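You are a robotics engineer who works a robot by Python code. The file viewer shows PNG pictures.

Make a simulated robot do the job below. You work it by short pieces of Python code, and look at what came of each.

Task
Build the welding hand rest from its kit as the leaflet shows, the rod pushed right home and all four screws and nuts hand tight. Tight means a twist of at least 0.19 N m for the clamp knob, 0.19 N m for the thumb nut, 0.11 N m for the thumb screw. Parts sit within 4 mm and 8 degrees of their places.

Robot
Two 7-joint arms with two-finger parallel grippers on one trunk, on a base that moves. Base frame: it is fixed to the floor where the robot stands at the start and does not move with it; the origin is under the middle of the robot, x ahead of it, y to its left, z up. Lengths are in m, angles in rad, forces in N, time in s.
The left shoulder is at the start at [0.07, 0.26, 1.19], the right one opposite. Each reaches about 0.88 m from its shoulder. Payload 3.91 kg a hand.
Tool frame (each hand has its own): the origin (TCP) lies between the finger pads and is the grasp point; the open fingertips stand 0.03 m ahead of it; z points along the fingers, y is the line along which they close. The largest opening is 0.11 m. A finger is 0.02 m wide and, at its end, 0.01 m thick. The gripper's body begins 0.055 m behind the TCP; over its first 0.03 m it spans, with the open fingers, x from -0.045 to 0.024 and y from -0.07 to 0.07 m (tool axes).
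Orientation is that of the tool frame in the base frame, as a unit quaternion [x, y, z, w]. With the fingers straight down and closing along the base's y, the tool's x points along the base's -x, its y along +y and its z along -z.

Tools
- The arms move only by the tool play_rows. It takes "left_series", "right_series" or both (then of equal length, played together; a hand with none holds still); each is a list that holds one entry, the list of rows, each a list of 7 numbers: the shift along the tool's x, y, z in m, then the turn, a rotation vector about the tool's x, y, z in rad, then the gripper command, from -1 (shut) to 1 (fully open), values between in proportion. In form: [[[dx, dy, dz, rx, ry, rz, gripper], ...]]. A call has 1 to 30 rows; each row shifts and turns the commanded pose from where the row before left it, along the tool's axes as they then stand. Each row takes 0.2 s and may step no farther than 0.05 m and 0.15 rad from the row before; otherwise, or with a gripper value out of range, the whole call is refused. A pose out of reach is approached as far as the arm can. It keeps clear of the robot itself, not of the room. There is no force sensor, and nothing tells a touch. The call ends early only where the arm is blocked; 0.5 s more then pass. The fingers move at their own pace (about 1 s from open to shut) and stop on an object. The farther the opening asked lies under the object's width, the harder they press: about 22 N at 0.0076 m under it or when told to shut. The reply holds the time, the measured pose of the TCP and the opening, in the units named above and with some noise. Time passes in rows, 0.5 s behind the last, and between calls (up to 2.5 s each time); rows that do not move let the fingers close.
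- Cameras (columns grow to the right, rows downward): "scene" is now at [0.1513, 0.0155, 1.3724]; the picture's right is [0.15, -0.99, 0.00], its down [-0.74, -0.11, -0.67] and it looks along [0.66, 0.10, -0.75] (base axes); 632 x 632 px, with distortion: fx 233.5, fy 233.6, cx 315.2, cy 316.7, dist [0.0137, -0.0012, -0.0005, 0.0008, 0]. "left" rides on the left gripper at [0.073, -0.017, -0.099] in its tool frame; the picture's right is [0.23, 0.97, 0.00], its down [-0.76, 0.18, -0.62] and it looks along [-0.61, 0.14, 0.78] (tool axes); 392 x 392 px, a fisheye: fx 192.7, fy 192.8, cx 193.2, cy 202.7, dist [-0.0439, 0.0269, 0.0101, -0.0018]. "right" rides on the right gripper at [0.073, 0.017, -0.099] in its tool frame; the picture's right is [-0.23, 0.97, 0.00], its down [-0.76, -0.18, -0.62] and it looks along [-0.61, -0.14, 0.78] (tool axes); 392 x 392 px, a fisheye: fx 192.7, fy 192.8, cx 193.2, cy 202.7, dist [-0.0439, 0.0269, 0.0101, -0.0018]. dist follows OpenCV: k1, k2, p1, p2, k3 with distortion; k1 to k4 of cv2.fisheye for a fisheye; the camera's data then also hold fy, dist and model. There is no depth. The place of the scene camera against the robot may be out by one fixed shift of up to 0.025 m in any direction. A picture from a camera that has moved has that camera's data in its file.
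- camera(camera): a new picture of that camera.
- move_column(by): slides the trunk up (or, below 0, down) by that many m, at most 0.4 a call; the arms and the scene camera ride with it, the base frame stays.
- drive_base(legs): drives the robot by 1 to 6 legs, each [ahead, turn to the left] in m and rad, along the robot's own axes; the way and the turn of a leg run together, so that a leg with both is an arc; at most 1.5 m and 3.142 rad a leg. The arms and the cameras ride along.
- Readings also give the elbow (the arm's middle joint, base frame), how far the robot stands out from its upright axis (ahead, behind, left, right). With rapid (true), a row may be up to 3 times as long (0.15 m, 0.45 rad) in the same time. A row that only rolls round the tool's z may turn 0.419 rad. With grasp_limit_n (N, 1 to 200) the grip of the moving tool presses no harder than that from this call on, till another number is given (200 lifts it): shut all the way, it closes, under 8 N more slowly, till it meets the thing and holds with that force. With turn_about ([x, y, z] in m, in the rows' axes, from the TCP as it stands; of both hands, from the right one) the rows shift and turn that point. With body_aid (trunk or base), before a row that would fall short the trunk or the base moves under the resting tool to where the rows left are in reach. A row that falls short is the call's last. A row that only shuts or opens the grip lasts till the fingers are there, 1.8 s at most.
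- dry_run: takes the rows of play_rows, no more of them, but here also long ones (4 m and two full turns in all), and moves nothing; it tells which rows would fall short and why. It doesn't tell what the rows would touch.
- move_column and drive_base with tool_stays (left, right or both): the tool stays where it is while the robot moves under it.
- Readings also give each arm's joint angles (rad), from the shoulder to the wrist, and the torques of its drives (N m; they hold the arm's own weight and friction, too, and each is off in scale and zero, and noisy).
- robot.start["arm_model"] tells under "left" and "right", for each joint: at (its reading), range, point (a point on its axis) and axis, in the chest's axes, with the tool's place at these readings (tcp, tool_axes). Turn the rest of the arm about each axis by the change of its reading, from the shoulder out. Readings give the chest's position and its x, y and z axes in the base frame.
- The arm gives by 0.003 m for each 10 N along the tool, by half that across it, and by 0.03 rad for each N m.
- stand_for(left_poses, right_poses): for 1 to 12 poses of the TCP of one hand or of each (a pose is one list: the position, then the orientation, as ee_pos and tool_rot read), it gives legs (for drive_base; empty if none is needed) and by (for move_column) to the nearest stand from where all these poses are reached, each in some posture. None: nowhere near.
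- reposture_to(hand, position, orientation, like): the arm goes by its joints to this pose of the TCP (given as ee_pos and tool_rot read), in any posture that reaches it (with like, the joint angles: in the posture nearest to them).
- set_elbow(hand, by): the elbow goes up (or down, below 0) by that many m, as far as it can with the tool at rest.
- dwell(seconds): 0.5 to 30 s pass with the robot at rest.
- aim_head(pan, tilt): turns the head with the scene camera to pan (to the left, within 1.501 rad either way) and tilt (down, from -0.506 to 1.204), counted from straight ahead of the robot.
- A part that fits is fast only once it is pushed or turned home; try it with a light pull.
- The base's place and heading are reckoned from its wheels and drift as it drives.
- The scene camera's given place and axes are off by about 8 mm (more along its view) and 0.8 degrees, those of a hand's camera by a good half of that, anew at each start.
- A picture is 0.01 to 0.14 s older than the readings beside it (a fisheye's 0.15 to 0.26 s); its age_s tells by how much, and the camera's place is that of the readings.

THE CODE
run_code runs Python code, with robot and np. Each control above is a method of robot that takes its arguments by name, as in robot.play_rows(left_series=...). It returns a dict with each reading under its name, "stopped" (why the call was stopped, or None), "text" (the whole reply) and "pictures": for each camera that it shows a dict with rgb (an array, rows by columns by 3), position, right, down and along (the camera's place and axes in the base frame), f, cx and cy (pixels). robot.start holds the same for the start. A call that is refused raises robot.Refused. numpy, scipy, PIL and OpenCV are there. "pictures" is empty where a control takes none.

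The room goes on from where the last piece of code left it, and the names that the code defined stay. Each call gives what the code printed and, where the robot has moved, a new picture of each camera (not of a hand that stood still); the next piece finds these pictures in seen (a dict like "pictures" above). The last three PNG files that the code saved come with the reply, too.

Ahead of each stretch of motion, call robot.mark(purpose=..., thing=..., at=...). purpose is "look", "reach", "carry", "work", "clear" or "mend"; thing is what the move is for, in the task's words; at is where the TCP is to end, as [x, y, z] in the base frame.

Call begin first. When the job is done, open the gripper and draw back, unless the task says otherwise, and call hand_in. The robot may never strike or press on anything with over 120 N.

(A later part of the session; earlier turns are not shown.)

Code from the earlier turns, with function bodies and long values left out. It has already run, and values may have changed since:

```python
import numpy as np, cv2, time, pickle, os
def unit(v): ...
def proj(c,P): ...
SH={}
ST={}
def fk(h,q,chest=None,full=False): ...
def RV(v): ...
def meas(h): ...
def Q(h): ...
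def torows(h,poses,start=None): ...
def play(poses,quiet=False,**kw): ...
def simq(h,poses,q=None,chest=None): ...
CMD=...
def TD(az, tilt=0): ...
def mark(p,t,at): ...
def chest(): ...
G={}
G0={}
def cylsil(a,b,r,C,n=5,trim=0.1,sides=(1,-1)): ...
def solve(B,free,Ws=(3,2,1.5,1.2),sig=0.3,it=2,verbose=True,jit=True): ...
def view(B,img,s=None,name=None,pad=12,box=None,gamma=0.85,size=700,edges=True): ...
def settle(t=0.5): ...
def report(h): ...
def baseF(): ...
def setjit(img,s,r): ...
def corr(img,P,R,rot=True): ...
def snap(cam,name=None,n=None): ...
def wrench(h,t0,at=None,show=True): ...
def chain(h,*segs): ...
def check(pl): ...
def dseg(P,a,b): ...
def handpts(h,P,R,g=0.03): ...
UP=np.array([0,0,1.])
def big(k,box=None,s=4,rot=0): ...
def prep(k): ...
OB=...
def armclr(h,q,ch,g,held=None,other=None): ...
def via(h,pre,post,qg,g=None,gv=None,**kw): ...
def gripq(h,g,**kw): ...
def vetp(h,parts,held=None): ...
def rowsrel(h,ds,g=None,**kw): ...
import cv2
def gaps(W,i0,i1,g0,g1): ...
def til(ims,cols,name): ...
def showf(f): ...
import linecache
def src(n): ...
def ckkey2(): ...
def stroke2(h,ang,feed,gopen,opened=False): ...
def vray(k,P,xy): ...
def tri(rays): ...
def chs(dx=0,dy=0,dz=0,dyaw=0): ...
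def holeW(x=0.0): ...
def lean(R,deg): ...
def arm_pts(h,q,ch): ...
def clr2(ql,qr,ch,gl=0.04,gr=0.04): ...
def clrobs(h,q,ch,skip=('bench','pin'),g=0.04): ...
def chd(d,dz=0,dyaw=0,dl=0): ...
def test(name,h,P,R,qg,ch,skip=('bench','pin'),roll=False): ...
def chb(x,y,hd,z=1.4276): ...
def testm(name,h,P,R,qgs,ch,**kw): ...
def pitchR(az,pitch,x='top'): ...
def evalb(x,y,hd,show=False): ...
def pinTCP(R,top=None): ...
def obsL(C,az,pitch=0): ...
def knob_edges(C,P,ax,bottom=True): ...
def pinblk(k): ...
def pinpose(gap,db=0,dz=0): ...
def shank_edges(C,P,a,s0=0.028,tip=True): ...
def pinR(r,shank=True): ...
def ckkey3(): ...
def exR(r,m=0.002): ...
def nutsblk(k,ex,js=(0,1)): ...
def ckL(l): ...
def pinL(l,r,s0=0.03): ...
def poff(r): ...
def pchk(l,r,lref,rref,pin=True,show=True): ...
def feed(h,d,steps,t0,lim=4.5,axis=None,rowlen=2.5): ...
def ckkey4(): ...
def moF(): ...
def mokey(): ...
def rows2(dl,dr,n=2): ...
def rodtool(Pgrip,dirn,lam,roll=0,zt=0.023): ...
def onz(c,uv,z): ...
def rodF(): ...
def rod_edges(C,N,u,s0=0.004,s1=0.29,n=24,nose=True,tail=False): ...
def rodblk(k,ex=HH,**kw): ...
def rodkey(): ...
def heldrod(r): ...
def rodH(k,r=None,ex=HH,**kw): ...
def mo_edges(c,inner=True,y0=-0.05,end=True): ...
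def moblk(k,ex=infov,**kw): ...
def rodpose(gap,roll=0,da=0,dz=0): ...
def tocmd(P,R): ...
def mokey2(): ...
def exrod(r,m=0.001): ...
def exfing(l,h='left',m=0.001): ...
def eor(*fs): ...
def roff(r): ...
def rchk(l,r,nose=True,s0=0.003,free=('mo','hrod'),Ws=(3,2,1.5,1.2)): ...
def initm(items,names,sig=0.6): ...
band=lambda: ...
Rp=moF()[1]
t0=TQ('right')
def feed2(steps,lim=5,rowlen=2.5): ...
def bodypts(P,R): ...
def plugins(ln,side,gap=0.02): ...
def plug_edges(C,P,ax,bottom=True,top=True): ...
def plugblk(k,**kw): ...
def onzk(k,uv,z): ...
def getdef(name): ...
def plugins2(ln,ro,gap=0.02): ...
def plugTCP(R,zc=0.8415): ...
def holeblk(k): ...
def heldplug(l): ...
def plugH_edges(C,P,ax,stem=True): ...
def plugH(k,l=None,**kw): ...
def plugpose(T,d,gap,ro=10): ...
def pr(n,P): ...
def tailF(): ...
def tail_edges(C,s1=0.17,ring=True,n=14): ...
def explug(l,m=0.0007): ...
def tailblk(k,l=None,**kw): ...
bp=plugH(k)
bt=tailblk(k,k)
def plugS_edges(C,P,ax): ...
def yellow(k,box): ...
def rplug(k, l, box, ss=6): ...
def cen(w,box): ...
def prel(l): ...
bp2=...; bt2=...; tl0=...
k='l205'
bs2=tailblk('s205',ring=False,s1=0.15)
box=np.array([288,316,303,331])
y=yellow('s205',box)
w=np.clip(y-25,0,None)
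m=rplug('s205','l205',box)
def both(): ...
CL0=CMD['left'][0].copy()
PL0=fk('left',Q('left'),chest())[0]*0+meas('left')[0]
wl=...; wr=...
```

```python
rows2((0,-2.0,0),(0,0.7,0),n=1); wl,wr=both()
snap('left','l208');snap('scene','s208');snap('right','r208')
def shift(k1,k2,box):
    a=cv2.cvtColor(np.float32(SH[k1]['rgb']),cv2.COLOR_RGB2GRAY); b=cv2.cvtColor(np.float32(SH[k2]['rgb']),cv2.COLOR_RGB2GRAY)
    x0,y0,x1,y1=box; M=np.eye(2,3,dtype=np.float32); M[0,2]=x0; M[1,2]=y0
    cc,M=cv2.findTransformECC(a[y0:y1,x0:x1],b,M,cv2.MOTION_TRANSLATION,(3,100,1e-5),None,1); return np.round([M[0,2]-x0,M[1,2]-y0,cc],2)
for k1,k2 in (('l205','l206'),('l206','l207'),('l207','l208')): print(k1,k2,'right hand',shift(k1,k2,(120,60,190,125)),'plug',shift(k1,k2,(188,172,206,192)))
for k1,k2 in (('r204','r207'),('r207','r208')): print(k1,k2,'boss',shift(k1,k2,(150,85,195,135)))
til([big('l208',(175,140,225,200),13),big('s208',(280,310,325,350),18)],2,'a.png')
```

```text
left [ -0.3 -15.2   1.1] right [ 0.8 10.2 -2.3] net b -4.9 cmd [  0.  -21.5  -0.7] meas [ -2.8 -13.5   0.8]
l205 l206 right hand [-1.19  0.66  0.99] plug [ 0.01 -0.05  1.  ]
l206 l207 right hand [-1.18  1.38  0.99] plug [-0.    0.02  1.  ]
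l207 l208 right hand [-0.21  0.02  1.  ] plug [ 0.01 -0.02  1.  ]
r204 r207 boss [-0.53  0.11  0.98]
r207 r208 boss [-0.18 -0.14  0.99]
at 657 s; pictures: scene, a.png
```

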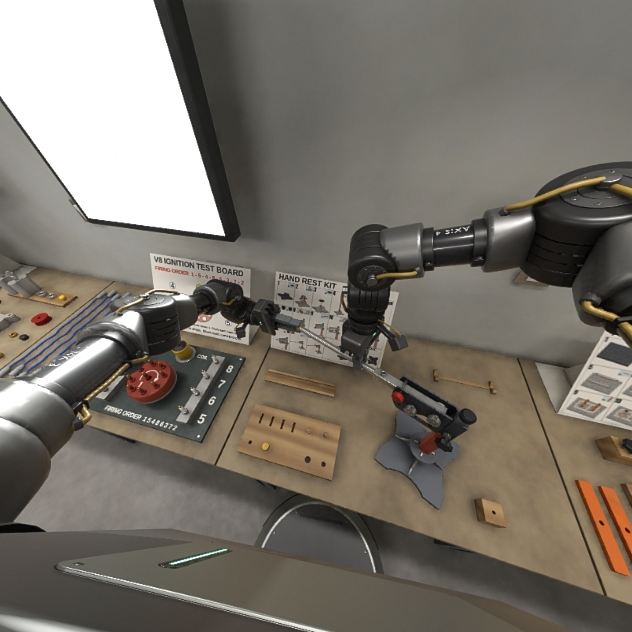

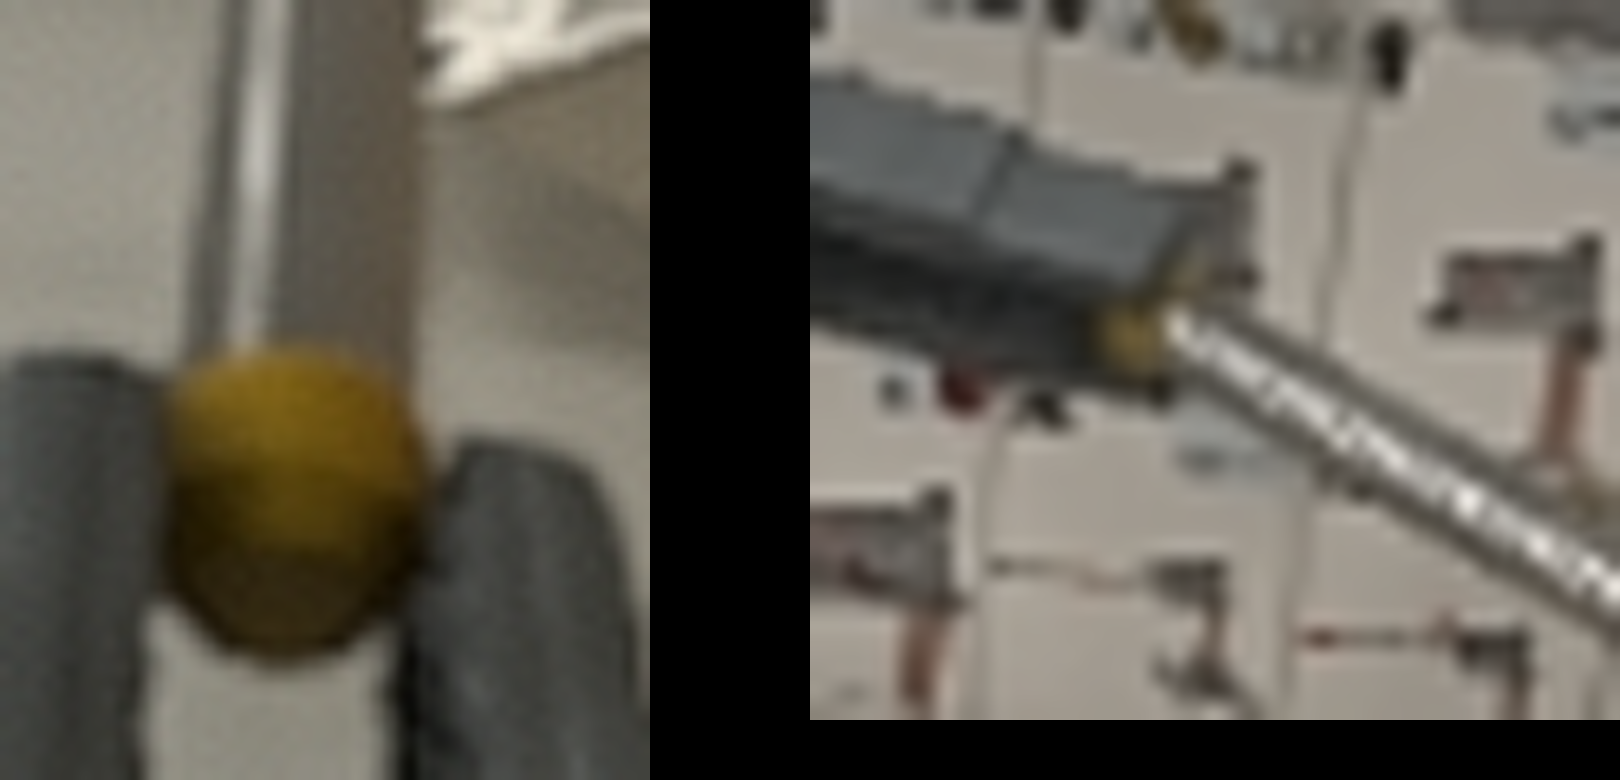

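```python
for n in ['chb','chest','simq','check','newepoch','rollf','stroke','stroke2','run2']: print(getdef(n))
Pm,Rm=moF(); Bo=Pm-Rm[:,1]*0.0184+UP*0.016; print('boss',Bo, chest()[0])
ch=chest(); hd=np.degrees(np.arctan2(ch[1][1,0],ch[1][0,0])); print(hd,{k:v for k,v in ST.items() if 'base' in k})
```

```text
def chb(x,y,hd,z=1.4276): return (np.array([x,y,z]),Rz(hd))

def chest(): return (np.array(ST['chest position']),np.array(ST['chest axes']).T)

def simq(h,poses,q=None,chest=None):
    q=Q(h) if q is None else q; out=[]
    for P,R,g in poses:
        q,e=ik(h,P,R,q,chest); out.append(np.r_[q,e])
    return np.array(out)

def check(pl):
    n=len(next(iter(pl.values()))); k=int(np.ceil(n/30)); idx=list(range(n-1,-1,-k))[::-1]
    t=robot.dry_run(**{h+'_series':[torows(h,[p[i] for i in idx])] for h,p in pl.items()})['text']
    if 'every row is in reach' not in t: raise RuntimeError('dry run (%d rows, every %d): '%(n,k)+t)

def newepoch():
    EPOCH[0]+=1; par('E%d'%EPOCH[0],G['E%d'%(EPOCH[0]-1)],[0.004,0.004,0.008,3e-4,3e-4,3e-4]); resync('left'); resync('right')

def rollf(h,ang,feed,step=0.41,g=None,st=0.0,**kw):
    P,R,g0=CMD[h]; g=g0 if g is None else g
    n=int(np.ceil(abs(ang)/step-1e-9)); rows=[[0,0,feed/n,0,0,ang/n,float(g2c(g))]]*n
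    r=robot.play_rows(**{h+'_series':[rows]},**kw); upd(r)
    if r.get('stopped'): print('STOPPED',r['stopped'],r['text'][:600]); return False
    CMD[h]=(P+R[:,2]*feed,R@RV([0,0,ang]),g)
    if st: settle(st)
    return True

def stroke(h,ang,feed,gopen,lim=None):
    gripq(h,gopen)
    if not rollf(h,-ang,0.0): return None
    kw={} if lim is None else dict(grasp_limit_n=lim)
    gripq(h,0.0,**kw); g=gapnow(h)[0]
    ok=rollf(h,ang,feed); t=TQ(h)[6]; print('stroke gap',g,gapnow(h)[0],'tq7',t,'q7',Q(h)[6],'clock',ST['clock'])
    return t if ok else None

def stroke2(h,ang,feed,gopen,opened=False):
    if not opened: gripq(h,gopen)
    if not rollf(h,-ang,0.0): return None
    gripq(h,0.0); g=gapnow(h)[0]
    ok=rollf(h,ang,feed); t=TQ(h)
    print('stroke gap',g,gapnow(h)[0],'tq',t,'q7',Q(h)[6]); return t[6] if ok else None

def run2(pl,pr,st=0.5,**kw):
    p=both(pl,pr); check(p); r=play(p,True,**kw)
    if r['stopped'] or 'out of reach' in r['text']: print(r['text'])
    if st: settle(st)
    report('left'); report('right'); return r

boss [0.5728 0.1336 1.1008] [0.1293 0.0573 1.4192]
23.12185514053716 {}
at 657 s; pictures: none, as the robot has not moved
```

```python
fboth=both
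for n in range(1,415):
    ls=linecache.getlines('code%d'%n)
    for i,l in enumerate(ls):
        if l.startswith('def both(') and 'both()' not in l:
            j=i+1
            while j<len(ls) and ls[j].startswith(' '): j+=1
            sb=''.join(ls[i:j])
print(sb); exec(sb)
Pi=Bo+UP*0.045
gl=[[1.7,-0.25,-1.8,1.45,-1.3,0.13,0],[1.2,0.1,-1.8,1.7,-1.0,-0.5,0],[1.9,0.3,-2.2,1.4,-0.8,0.5,0],[0.8,0.3,-1.3,1.6,-1.2,-1.0,0]]
for h_ in (23.1,15,8):
  for z in (1.4192,1.36):
    c_=chb(ch[0][0],ch[0][1],h_,z); print(h_,z)
    testm('L boss','left',Pi,TD(0),gl,c_); testm('L boss+4','left',Pi+UP*0.04,TD(0),gl,c_); testm('L screw','left',G['tscr'][:3]+UP*0.02,TD(-65),gl,c_)
print(Q('right'))
gr=[list(Q('right')),[-0.7,-0.2,1.6,1.9,1.3,1.0,0]]
testm('R boss','right',Pi,TD(0),gr,ch); testm('R screw','right',G['tscr'][:3]+UP*0.02,TD(-65),gr,ch)
```

```text
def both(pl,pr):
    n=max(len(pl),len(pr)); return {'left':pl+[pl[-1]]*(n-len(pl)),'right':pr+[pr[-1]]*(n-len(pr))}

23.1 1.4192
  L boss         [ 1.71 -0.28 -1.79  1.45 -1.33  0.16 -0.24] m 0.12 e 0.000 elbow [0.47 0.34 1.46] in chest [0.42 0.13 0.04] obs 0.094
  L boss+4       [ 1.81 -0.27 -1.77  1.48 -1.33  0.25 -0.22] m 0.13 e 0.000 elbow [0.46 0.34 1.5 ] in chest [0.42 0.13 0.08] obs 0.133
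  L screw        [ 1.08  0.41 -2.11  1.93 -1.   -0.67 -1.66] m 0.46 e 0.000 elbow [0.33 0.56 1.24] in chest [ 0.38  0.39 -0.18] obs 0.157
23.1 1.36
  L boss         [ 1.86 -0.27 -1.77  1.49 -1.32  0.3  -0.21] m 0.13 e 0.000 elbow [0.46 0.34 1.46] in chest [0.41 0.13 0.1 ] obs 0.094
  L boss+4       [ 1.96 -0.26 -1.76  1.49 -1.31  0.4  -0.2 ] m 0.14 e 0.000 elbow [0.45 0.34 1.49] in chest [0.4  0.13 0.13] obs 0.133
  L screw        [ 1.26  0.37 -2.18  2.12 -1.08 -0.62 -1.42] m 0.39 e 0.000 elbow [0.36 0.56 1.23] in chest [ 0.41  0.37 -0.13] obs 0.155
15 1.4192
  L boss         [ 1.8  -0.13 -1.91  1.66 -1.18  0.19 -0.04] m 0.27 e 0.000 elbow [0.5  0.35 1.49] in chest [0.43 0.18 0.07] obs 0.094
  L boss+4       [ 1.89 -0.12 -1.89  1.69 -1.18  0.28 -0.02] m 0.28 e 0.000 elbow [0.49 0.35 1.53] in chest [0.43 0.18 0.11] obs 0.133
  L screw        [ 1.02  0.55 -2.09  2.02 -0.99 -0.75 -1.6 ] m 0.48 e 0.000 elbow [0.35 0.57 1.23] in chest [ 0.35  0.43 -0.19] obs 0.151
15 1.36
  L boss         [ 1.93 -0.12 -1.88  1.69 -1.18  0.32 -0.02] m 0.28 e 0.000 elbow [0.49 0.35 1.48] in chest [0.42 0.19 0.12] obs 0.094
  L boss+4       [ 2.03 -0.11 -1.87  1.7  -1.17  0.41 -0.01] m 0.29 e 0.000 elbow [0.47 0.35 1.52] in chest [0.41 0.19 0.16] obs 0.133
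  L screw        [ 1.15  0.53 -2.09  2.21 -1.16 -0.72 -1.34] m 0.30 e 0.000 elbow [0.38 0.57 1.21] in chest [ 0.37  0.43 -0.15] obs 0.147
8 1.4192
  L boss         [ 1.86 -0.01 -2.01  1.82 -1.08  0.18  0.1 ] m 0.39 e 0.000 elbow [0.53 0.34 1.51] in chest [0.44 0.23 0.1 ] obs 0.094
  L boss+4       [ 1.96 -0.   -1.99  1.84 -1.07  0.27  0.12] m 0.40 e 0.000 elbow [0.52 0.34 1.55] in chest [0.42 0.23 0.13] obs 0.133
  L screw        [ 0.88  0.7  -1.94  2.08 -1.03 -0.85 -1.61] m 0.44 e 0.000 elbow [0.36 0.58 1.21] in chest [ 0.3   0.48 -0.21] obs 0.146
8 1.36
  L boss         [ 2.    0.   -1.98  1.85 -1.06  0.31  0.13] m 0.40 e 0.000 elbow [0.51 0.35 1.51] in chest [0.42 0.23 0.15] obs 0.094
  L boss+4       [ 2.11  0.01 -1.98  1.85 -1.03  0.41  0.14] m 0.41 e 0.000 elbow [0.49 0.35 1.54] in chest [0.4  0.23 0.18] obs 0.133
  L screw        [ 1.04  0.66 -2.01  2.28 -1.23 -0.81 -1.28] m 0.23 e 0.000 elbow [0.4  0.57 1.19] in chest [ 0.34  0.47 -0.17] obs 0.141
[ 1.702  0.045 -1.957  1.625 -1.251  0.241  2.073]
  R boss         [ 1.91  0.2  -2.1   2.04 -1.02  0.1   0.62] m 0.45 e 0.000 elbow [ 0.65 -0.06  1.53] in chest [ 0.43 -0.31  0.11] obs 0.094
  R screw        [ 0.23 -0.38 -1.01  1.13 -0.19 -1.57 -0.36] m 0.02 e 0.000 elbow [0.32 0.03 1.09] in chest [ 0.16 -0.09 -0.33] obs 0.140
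at 657 s; pictures: none, as the robot has not moved
```

```python
print(getdef('torows'))
CMDs=dict(CMD); ch=chest()
OB['rod']=lambda X: dseg(X,Pm,Pm+Rm[:,1]*0.243)-0.0085
Pr,Rr,_=CMD['right']; Pl,Rl,_=CMD['left']
# right: park on the right
for nm,P,R in (('park1',(0.50,-0.20,1.20),lean(TD(-96),-20)),('park2',(0.50,-0.22,1.18),lean(TD(-100),-35)),('park3',(0.47,-0.25,1.15),lean(TD(-105),-35))):
    qp=testm(nm,'right',np.array(P),R,[list(Q('right')),[1.2,0.6,-1.8,2.0,-1.0,-0.4,1.5]],ch)
    C=np.array(P)+R@[0.073,0.017,-0.099]; print('   dir to boss',np.round(unit(Bo-C)@R,2),'dist %.2f'%np.linalg.norm(Bo-C),'z',np.round(R[:,2],2))
Rs=TD(135); Ps=G['tscr'][:3]+UP*0.021
qs_=testm('screw','left',Ps+UP*0.03,Rs,[[1.08,0.41,-2.11,1.93,-1.0,-0.67,1.8]],ch)
qb_=testm('boss','left',Bo+UP*0.06,Rs,[[1.71,-0.28,-1.79,1.45,-1.33,0.16,2.1]],ch)
```

```text
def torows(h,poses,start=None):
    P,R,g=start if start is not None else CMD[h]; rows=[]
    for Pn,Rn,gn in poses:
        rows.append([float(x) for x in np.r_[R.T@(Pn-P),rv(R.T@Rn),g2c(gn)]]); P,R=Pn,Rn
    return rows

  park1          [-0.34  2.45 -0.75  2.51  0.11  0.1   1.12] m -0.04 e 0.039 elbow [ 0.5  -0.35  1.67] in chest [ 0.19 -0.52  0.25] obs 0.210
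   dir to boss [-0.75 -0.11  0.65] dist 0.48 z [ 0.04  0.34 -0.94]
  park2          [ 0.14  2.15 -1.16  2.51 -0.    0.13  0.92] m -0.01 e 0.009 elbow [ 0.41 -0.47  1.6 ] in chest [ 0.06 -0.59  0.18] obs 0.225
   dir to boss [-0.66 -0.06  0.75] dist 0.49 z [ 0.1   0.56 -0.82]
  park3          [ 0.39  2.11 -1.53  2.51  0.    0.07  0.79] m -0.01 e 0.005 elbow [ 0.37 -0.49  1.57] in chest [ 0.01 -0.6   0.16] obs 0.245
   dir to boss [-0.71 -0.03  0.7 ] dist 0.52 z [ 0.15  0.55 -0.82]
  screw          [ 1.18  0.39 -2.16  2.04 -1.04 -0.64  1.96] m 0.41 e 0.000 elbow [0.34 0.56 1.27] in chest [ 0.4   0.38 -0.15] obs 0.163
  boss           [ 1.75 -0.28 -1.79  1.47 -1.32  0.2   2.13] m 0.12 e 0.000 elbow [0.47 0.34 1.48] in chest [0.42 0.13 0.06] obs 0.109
at 657 s; pictures: none, as the robot has not moved
```

```python
for nm,P,R in (('A',(0.62,-0.12,1.20),lean(TD(-90),-25)),('B',(0.66,-0.14,1.18),lean(TD(-80),-30)),('C',(0.68,-0.10,1.14),lean(TD(-65),-35)),('D',(0.66,-0.18,1.12),lean(TD(-75),-30)),('E',(0.70,-0.08,1.14),lean(TD(-60),-30))):
    qp=testm(nm,'right',np.array(P),R,[list(Q('right')),[1.2,0.6,-1.8,2.0,-1.0,-0.4,1.5]],ch)
    C=np.array(P)+R@[0.073,0.017,-0.099]; print('   dir to boss',np.round(unit(Bo-C)@R,2),'dist %.2f'%np.linalg.norm(Bo-C),'z',np.round(R[:,2],2),'clr %.3f'%armclr('right',qp,ch,0.04)[0])
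```

```text
A              [ 2.32  1.32 -2.39  2.35 -0.96  0.15  1.41] m 0.17 e 0.000 elbow [ 0.53 -0.45  1.48] in chest [ 0.17 -0.62  0.06] obs 0.154
   dir to boss [-0.66  0.08  0.75] dist 0.40 z [-0.    0.42 -0.91] clr 0.068
  B              [ 1.85  1.39 -1.92  2.09 -1.04  0.31  1.  ] m 0.42 e 0.000 elbow [ 0.53 -0.45  1.44] in chest [ 0.17 -0.63  0.02] obs 0.171
   dir to boss [-0.67  0.05  0.74] dist 0.42 z [-0.09  0.49 -0.87] clr 0.095
  C              [ 1.72  1.2  -1.99  1.88 -0.91  0.46  0.71] m 0.56 e 0.000 elbow [ 0.58 -0.41  1.43] in chest [ 0.23 -0.6   0.01] obs 0.146
   dir to boss [-0.68 -0.05  0.73] dist 0.38 z [-0.24  0.52 -0.82] clr 0.083
  D              [ 1.77  1.41 -2.05  1.97 -0.96  0.33  0.72] m 0.51 e 0.000 elbow [ 0.52 -0.46  1.42] in chest [ 0.16 -0.63  0.  ] obs 0.173
   dir to boss [-0.78 -0.03  0.63] dist 0.44 z [-0.13  0.48 -0.87] clr 0.127
  E              [ 1.78  1.07 -2.04  1.8  -0.95  0.45  0.67] m 0.52 e 0.000 elbow [ 0.61 -0.37  1.45] in chest [ 0.27 -0.58  0.03] obs 0.151
   dir to boss [-0.72 -0.04  0.69] dist 0.37 z [-0.25  0.43 -0.87] clr 0.095
at 657 s; pictures: none, as the robot has not moved
```

```python
Pp_,Rp_=np.array((0.69,-0.075,1.14)),lean(TD(-58),-42)
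qp=testm('park','right',Pp_,Rp_,[[1.72,1.2,-1.99,1.88,-0.91,0.46,0.71]],ch)
CMD['right']=(Pr-Rp[:,1]*0.0015,Rr,0.04); CMD['left']=(Pl+Rp[:,1]*0.007,Rl,0.032)
Pr1=CMD['right'][0]; Pl1=CMD['left'][0]
WR=via('right',[(Pr1+UP*0.055,Rr,0.04,0.02)],[(Pp_,Rp_,0.06)],qp,g=0.04,gv=0.05,need=0.06,init=[(0.63,0.12,1.18),(0.67,0.02,1.17)],other=None)
pR=chain('right',(WR,dict(v=0.035,w=0.13)))
vetp('right',pR)
CMD['right']=(Pp_,Rp_,0.06)
Phs,Rhs=corr('l201',Ps+UP*0.028,Rs,rot=False); print(Phs)
WL=via('left',[(Pl1+Rp[:,1]*0.028,Rl,0.032,0.012)],[(Phs+UP*0.03,Rs,0.034,0.02),(Phs,Rs,0.034)],qs_,g=0.034,gv=0.034,need=0.055,init=[(0.52,0.46,1.05),(0.41,0.39,0.99)],other=None,da=unit(-Rp[:,0]+0.5*Rp[:,1]),mm=0.3)
pL=chain('left',(WL[:1],dict(v=0.02,w=0.1)),(WL[1:],dict(v=0.04,w=0.14)))
vetp('left',pL)
CMD.update(CMDs)
# rest of the job, as a dry run
pl=sum([list(p) for p in pL],[]); pr=list(pR[0])
Pb,_=tocmd(Bo+UP*0.045,Rs)
L1=[pl[i] for i in np.linspace(0,len(pl)-1,8).astype(int)]+[(Phs+UP*0.06,Rs,0.02)]+[(Phs+UP*0.06+(Pb+UP*0.05-Phs-UP*0.06)*np.array([t,t,min(1,1.4*t)]),Rs,0.02) for t in (0.2,0.4,0.6,0.8,1.0)]+[(Pb,Rs,0.02),(Pb-UP*0.018,Rs@RV([0,0,-0.4]),0.02)]+[(Pb-UP*0.02,Rs@RV([0,0,a]),0.02) for a in (1.2,2.8,4.7,2.5,0.5)]
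R1=[pr[i] for i in np.linspace(0,len(pr)-1,6).astype(int)]; R1+= [R1[-1]]*(len(L1)-len(R1))
print(robot.dry_run(left_series=[torows('left',L1)],right_series=[torows('right',R1)])['text'])
```

```text
park           [ 1.66  1.11 -1.95  1.74 -0.88  0.63  0.58] m 0.58 e 0.000 elbow [ 0.6  -0.38  1.42] in chest [ 0.26 -0.59  0.  ] obs 0.149
   [ 1.8   0.07 -1.9   1.67 -1.3   0.32  2.1 ] m 0.17 clr 0.047 [0.583 0.197 1.163] [-0.09 -0.1  -0.99]
   [ 1.79  0.18 -1.81  1.71 -1.3   0.33  1.93] m 0.17 clr 0.065 [0.594 0.187 1.186] [-0.15 -0.01 -0.99]
   [ 1.79  0.3  -1.76  1.75 -1.28  0.35  1.75] m 0.19 clr 0.077 [0.61  0.17  1.203] [-0.2   0.07 -0.98]
   [ 1.79  0.44 -1.77  1.78 -1.22  0.38  1.57] m 0.25 clr 0.077 [0.629 0.139 1.206] [-0.25  0.15 -0.96]
   [ 1.78  0.59 -1.83  1.81 -1.13  0.43  1.37] m 0.34 clr 0.066 [0.646 0.095 1.193] [-0.3   0.22 -0.93]
   [ 1.77  0.74 -1.91  1.82 -1.03  0.49  1.17] m 0.44 clr 0.060 [0.658 0.048 1.175] [-0.36  0.3  -0.88]
   [ 1.74  0.87 -1.96  1.81 -0.96  0.54  0.97] m 0.51 clr 0.061 [0.668 0.005 1.16 ] [-0.39  0.39 -0.83]
   [ 1.7   1.   -1.97  1.78 -0.91  0.59  0.78] m 0.55 clr 0.067 [ 0.679 -0.034  1.149] [-0.39  0.48 -0.79]
   [ 1.66  1.11 -1.95  1.74 -0.88  0.63  0.58] m 0.58 clr 0.083 [ 0.69  -0.075  1.14 ] [-0.35  0.57 -0.74]
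14 rows dry ok | end [ 1.68  1.11 -1.99  1.74 -0.86  0.64  0.59] min margin 0.18 clr [0.02 0.04 0.06 0.07 0.08 0.08 0.07 0.06 0.06 0.06 0.06 0.07 0.07 0.08]
[0.336  0.3415 0.8969]
   [ 1.12  0.32 -1.75  0.45 -0.69  1.72  1.84] m 0.29 clr 0.021 [0.602 0.441 1.077] [ 0.16 -0.99  0.05]
   [ 1.18  0.51 -1.79  0.73 -0.7   1.57  1.75] m 0.44 clr 0.056 [0.564 0.477 1.083] [ 0.13 -0.99 -0.06]
   [ 1.25  0.68 -1.82  1.03 -0.72  1.36  1.68] m 0.65 clr 0.086 [0.52  0.485 1.084] [ 0.08 -0.98 -0.2 ]
   [ 1.31  0.78 -1.85  1.36 -0.75  1.03  1.67] m 0.71 clr 0.112 [0.479 0.46  1.072] [ 0.   -0.91 -0.41]
   [ 1.36  0.82 -1.88  1.7  -0.79  0.59  1.72] m 0.68 clr 0.117 [0.441 0.418 1.052] [-0.06 -0.75 -0.66]
   [ 1.39  0.78 -1.92  1.97 -0.84  0.15  1.8 ] m 0.54 clr 0.122 [0.41  0.386 1.031] [-0.04 -0.52 -0.85]
   [ 1.38  0.69 -1.99  2.12 -0.91 -0.2   1.89] m 0.39 clr 0.106 [0.383 0.367 1.004] [-0.01 -0.32 -0.95]
   [ 1.33  0.54 -2.08  2.15 -0.99 -0.44  1.97] m 0.36 clr 0.072 [0.358 0.355 0.966] [-0.01 -0.15 -0.99]
   [ 1.25  0.37 -2.18  2.12 -1.07 -0.62  2.06] m 0.39 clr 0.037 [0.336 0.342 0.927] [ 0. -0. -1.]
18 rows dry ok | end [ 1.03  0.46 -1.93  2.01 -1.21 -0.69  1.9 ] min margin 0.20 clr [0.01 0.02 0.03 0.05 0.08 0.1  0.11 0.12 0.12 0.12 0.12 0.12 0.11 0.1  0.07 0.05 0.02 0.01]
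every row is in reach
at 657 s; pictures: scene
```

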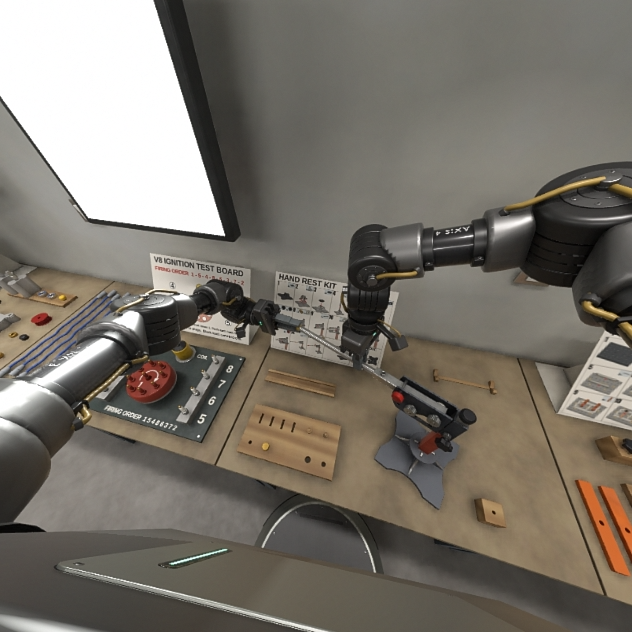

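```python
mark('clear','end plug',Pl1+Rp[:,1]*0.028)
rows2((0,5.0,0),(0,-1.6,0),n=2); wl,wr=fboth()
snap('left','l209');snap('scene','s209');snap('right','r209')
print('boss',shift('r204','r209',(150,85,195,135)))
```

```text
left [-0.4 -6.2 -0.8] right [-0.9  2.2  0.9] net b -4.0 cmd [  0.  -16.5  -0.7] meas [ -1.3 -11.5   1.5]
boss [-0.48 -0.18  0.98]
at 658 s; pictures: scene
```

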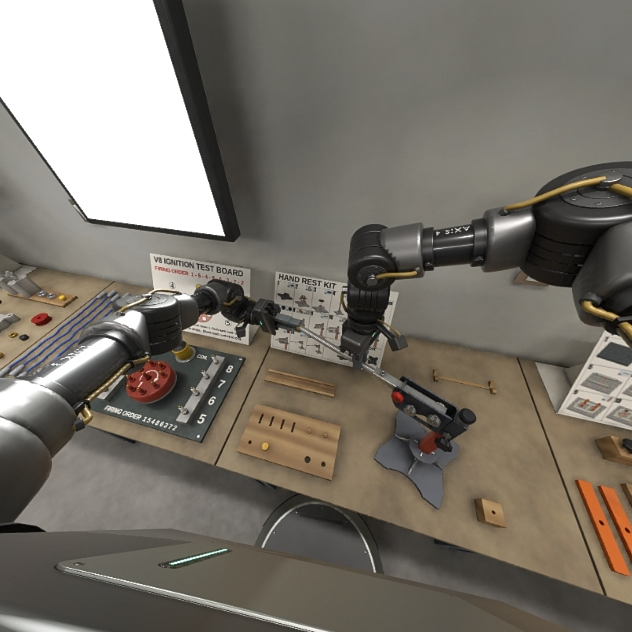

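```python
rowsrel('left',[(0,1.5,0)]); gripq('right',0.04); wl,wr=fboth()
snap('right','r210'); snap('left','l210'); snap('scene','s210')
gripq('left',0.032); wl,wr=fboth()
snap('left','l211'); snap('scene','s211'); snap('right','r211')
print('boss',shift('r209','r210',(150,85,195,135)),shift('r210','r211',(150,85,195,135)))
print('plug',shift('l210','l211',(189,168,205,188)),'head',shift('l210','l211',(190,50,235,85)))
til([big('l210',(165,140,235,200),10),big('l211',(165,140,235,200),10)],2,'a.png')
```

```text
left [ 0.1 -3.9  0.1] right [-0.8  0.2 -0.7] net b -3.7 cmd [  0.  -15.   -0.7] meas [ -3.1 -12.4  -0. ]
  left [ 0.4 -0.3  0.5] right [-0.5 -0.4 -0.5] net b -0.7 cmd [  0.  -15.   -0.7] meas [ -3.2 -11.5   0.3]
boss [0.78 1.   0.98] [2.8  3.59 0.97]
Traceback (most recent call last):
  File "code439", line 7, in <module>
    print('plug',shift('l210','l211',(189,168,205,188)),'head',shift('l210','l211',(190,50,235,85)))
                 ~~~~~^^^^^^^^^^^^^^^^^^^^^^^^^^^^^^^^^
  File "code432", line 7, in shift
    cc,M=cv2.findTransformECC(a[y0:y1,x0:x1],b,M,cv2.MOTION_TRANSLATION,(3,100,1e-5),None,1); return np.round([M[0,2]-x0,M[1,2]-y0,cc],2)
         ~~~~~~~~~~~~~~~~~~~~^^^^^^^^^^^^^^^^^^^^^^^^^^^^^^^^^^^^^^^^^^^^^^^^^^^^^^^^^^^^^^^
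cv2.error: OpenCV(4.12.0) /io/opencv/modules/video/src/ecc.cpp:589: error: (-7:Iterations do not converge) The algorithm stopped before its convergence. The correlation is going to be minimized. Images may be uncorrelated or non-overlapped in function 'findTransformECC'
at 660 s; pictures: scene, right, left
```

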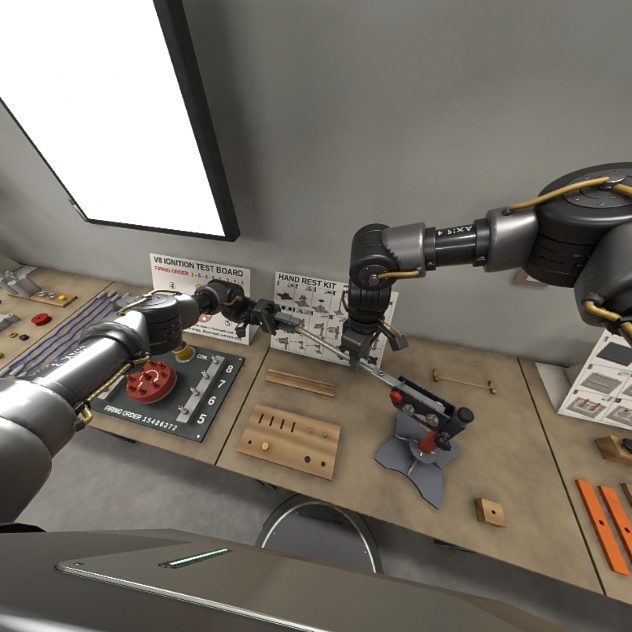

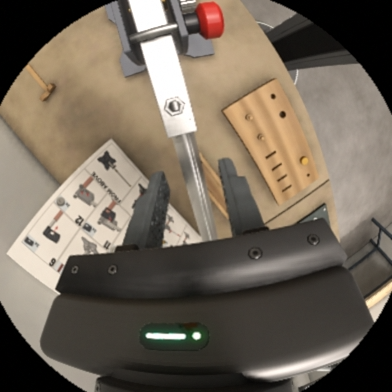

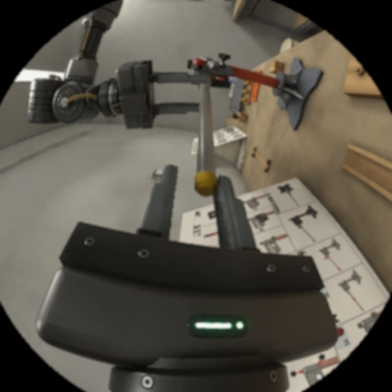

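```python
print('head',shift('l210','l211',(190,50,235,85)),'base',shift('l210','l211',(270,55,325,130)))
til([big('l210',(165,140,245,210),9),big('l211',(165,140,245,210),9),big('r210',(110,0,240,150),4),big('r211',(110,0,240,150),4)],2,'a.png')
```

```text
head [0.24 0.42 0.98] base [0.38 0.35 0.99]
at 660 s; pictures: a.png
```

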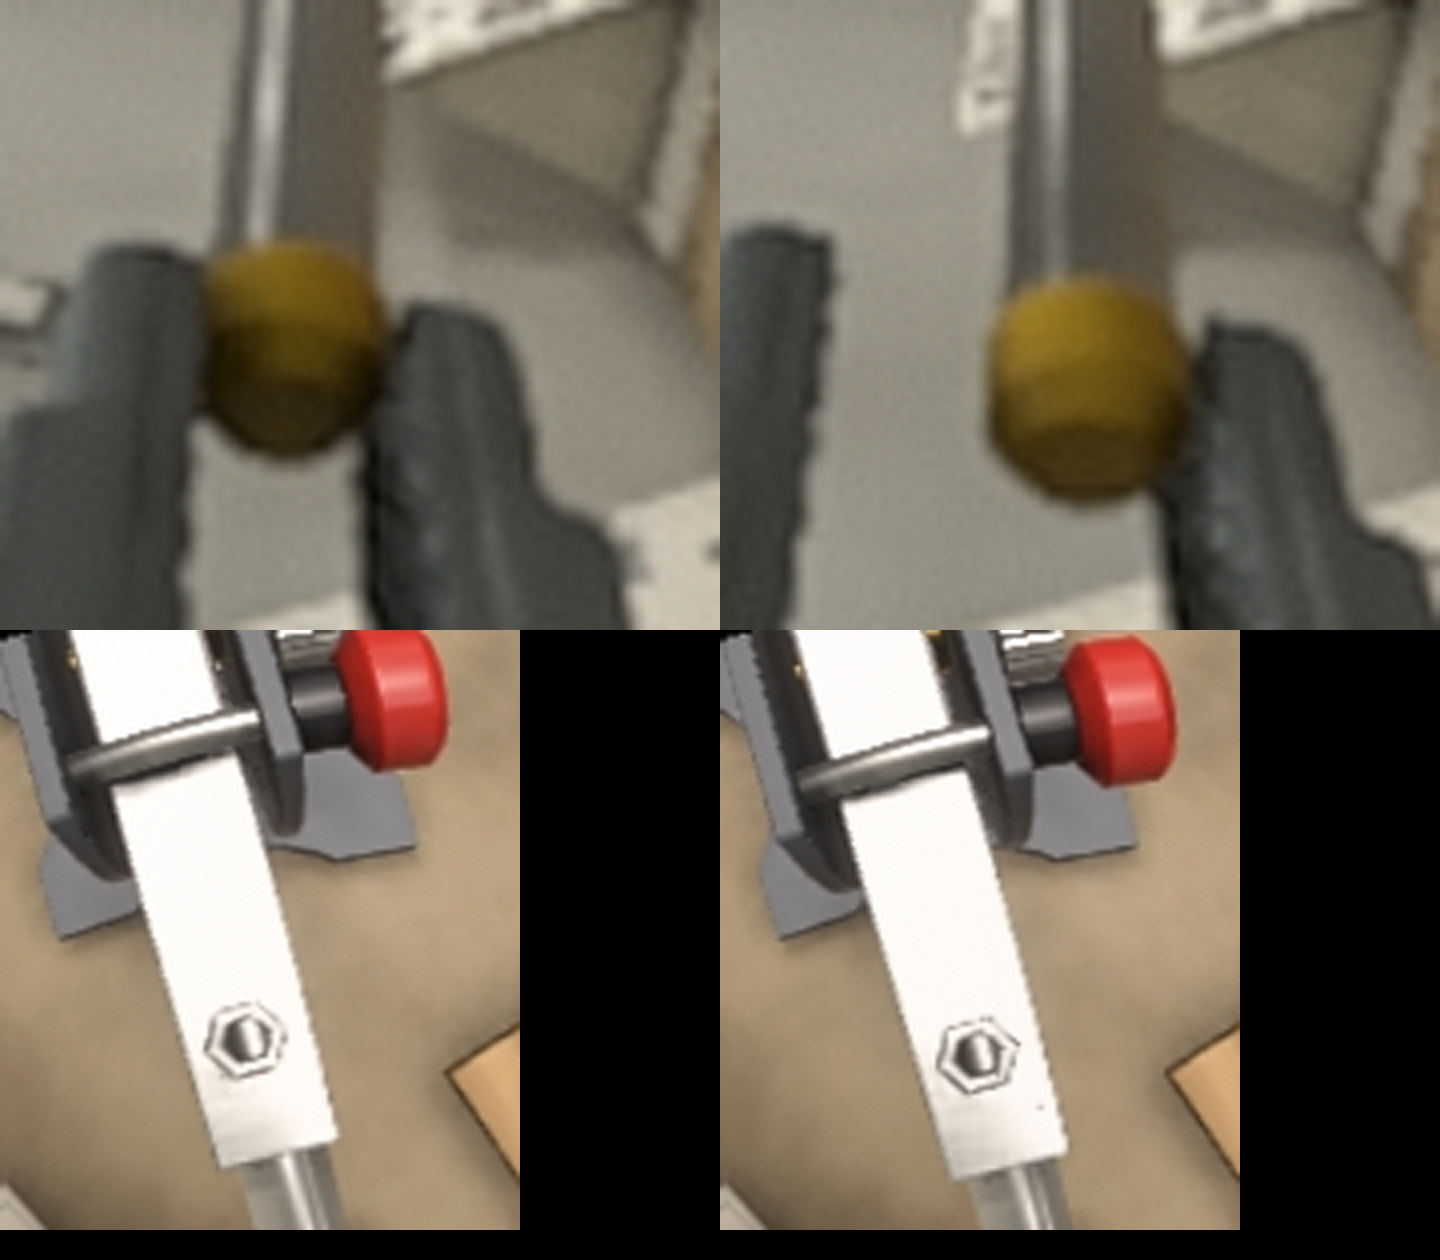

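```python
gripq('left',0.062); settle(0.5)
snap('left','l212'); snap('scene','s212'); snap('right','r212')
print('boss',shift('r211','r212',(152,90,197,138)))
til([big('l211',(155,140,255,210),8),big('l212',(155,140,255,210),8),big('r211',(110,0,240,150),4),big('r212',(110,0,240,150),4)],2,'a.png')
```

```text
boss [-0.2  -0.7   0.99]
at 662 s; pictures: scene, left, a.png
```

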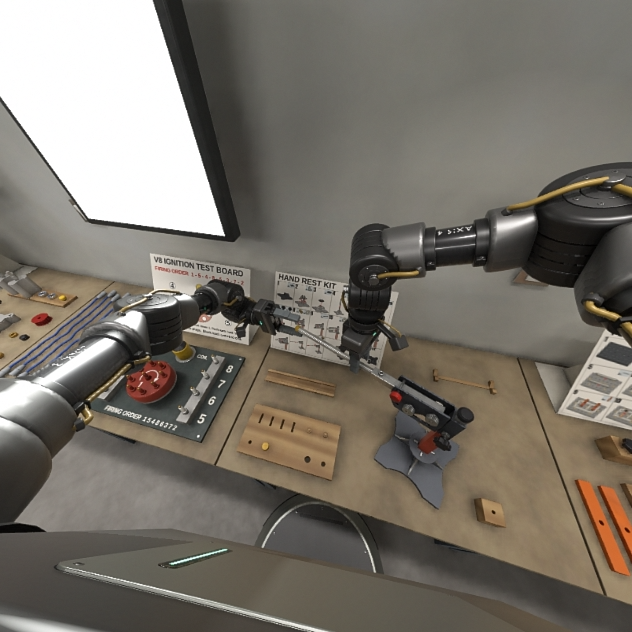

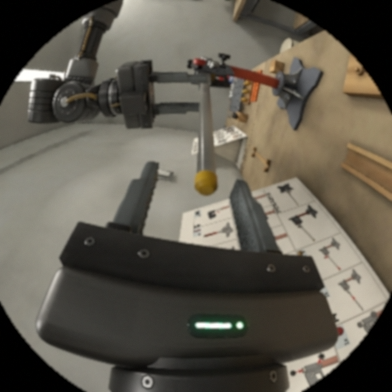

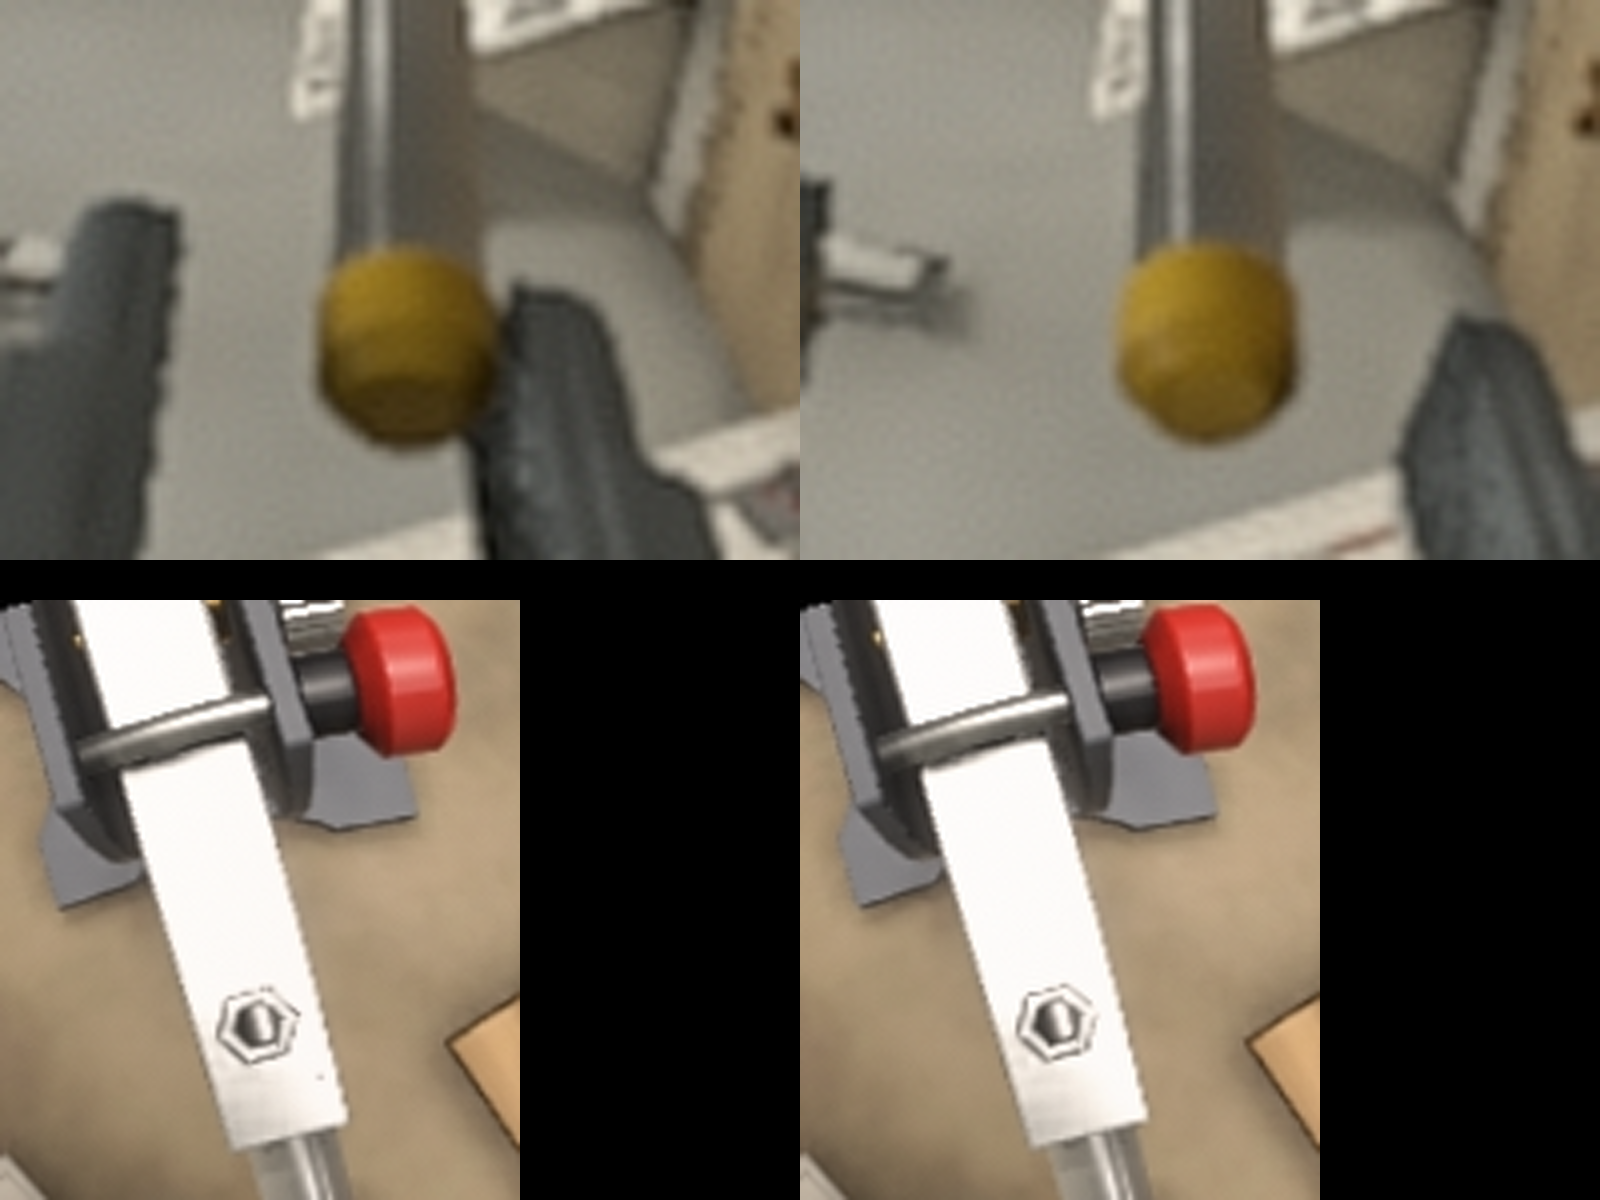

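```python
Pr1,Rr,_=CMD['right']; Pl1,Rl,_=CMD['left']; CMDs=dict(CMD)
WR=via('right',[(Pr1+UP*0.055,Rr,0.04,0.02)],[(Pp_,Rp_,0.06)],qp,g=0.04,gv=0.05,need=0.06,init=[(0.63,0.12,1.18),(0.67,0.02,1.17)],other=None,show=False)
WR=gaps(WR,2,12,0.04,0.07)
pR=chain('right',(WR,dict(v=0.03,w=0.11)))
okR=vetp('right',pR)
CMD['right']=(Pp_,Rp_,0.06)
WL=via('left',[(Pl1+Rp[:,1]*0.032,Rl,0.062,0.01)],[(Phs+UP*0.03,Rs,0.034,0.02),(Phs,Rs,0.034)],qs_,g=0.05,gv=0.034,need=0.055,init=[(0.52,0.46,1.05),(0.41,0.39,0.99)],other=None,da=unit(-Rp[:,0]+0.6*Rp[:,1]),mm=0.3,show=False)
WL=gaps(WL,3,13,0.062,0.034)
pL=chain('left',(WL[:1],dict(v=0.02,w=0.1)),(WL[1:],dict(v=0.04,w=0.14)))
okL=vetp('left',pL)
CMD.update(CMDs)
pl=sum([list(p) for p in pL],[]); pr=list(pR[0]); n0=len(pL[0])
print([np.round((p[0]-Pl1)@Rp*1000) for p in pl[:6]]); print([np.round((p[0]-Pr1)@Rp*1000) for p in pr[:6]])
```

```text
17 rows dry ok | end [ 1.72  1.1  -2.05  1.75 -0.82  0.64  0.61] min margin 0.18 clr [-0.03 -0.03 -0.01 -0.01 -0.01  0.02  0.04  0.06  0.07  0.08  0.08  0.07  0.08  0.08  0.07  0.07  0.07]
19 rows dry ok | end [ 0.98  0.48 -1.85  2.01 -1.27 -0.7   1.88] min margin 0.13 clr [0.03 0.03 0.04 0.06 0.08 0.09 0.1  0.1  0.1  0.1  0.11 0.11 0.12 0.1  0.09 0.06 0.04 0.02 0.01]
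[array([ 0., 16.,  0.]), array([-0., 32., -0.]), array([-13.,  43.,   2.]), array([-39.,  58.,   7.]), array([-74.,  60.,  11.]), array([-95.,  44.,   7.])]
[array([ 0., -0., 13.]), array([ 0., -0., 37.]), array([16., -6., 58.]), array([ 44., -15.,  63.]), array([ 70., -27.,  68.]), array([ 96., -40.,  73.])]
at 662 s; pictures: scene
```

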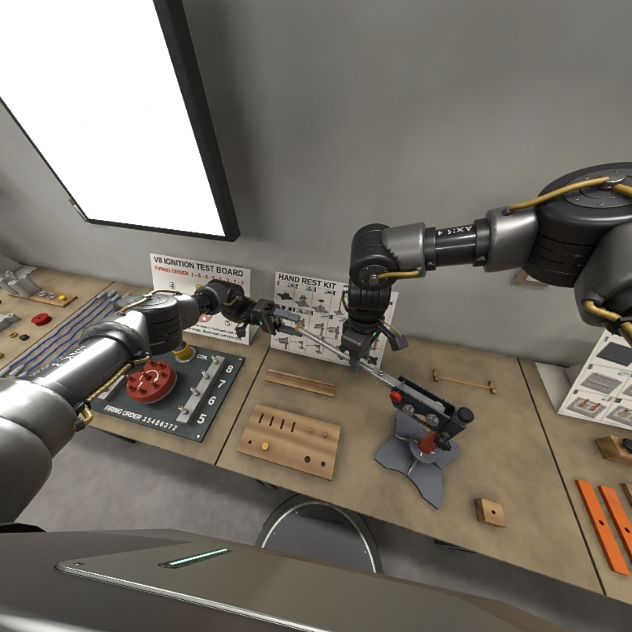

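```python
qsr=simq('right',pr)
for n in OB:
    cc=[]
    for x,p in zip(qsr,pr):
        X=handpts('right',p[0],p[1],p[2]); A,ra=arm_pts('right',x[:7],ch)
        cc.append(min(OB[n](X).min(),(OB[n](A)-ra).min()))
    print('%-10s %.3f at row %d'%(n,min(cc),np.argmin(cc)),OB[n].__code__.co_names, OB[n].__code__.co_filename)
```

```text
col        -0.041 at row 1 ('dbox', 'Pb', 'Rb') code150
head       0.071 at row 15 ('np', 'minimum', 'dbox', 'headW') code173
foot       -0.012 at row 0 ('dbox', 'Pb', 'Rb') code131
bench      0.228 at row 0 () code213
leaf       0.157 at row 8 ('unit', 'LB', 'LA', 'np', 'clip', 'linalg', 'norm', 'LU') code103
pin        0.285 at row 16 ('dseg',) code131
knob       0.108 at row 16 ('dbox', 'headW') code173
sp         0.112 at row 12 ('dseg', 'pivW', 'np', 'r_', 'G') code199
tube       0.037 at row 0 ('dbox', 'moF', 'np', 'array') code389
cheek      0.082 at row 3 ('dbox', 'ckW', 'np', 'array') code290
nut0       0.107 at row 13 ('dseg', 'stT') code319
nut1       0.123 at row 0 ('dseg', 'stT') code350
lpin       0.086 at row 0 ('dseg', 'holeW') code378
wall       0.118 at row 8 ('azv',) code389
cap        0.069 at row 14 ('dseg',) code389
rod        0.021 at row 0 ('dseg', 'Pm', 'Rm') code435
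at 662 s; pictures: none, as the robot has not moved
```

```python
Pb,Rb=baseF(); print(Pb)
CMDs=dict(CMD)
WR=via('right',[(Pr1+UP*0.055,Rr,0.04,0.02)],[(Pp_,Rp_,0.06)],qp,g=0.05,gv=0.05,need=0.06,init=[(0.63,0.12,1.18),(0.67,0.02,1.17)],other=None,show=False)
WR=gaps(WR,2,12,0.04,0.07)
pR=chain('right',(WR,dict(v=0.03,w=0.11)))
okR=vetp('right',pR)
pr=list(pR[0]); qsr=simq('right',pr); cmin=min(armclr('right',x[:7],ch,p[2])[0] for x,p in zip(qsr[2:],pr[2:])); print(cmin,[np.round((p[0]-Pr1)@Rp*1000) for p in pr[:5]])
okL=vetp('left',pL)
if okR and okL and cmin>0.035:
    pp=both(pl,pr); check(pp)
    mark('clear','rod',Pl1+Rp[:,1]*0.032)
    r=play({h:pp[h][:3] for h in pp},True)
    if not r['stopped']:
        mark('reach','thumb screw',Phs)
        r=play({h:pp[h][3:] for h in pp},True)
    settle(0.5); report('left'); report('right')
    snap('left','l213'); snap('right','r213'); snap('scene','s213')
    c=prep('l213'); print(proj(c,G['tscr'][None,:3]))
    til([big('l213',(150,110,250,200),8),big('r213',(120,130,260,260),6)],2,'a.png')
```

```text
[ 0.5536 -0.0349  0.8305]
16 rows dry ok | end [ 1.67  1.11 -1.98  1.74 -0.87  0.63  0.59] min margin 0.19 clr [0.02 0.03 0.05 0.06 0.07 0.08 0.07 0.07 0.06 0.06 0.06 0.05 0.05 0.06 0.07 0.07]
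0.051476566106321245 [array([ 0., -0., 13.]), array([ 0., -0., 35.]), array([ 3., -3., 61.]), array([10., -9., 74.]), array([ 21., -19.,  86.])]
19 rows dry ok | end [ 0.98  0.48 -1.85  2.01 -1.27 -0.7   1.88] min margin 0.13 clr [0.03 0.03 0.04 0.06 0.08 0.09 0.1  0.1  0.1  0.1  0.11 0.11 0.12 0.1  0.09 0.06 0.04 0.02 0.01]
left P [0.3333 0.3442 0.8972] err mm [-2.7  2.6  0.3] (read [-1.5  0.2 -2.1] ) rot err deg [0.03 0.06 0.19] gap 0.0337 
   q [ 1.04  0.46 -1.96  2.01 -1.18 -0.69  1.89] tq [17.21  1.81  7.67  4.86  0.05  0.08 -0.04]
right P [ 0.6898 -0.0746  1.1395] err mm [-0.2  0.4 -0.5] (read [-0.9  1.   1.1] ) rot err deg [-0.12 -0.24 -0.14] gap 0.0698 
   q [ 1.75  1.1  -2.1   1.75 -0.79  0.64  0.62] tq [17.95 -2.45  7.85 -0.4   0.76  0.63  0.01]
[[200.9657 175.7382]]
at 667 s; pictures: scene, right, left, a.png
```

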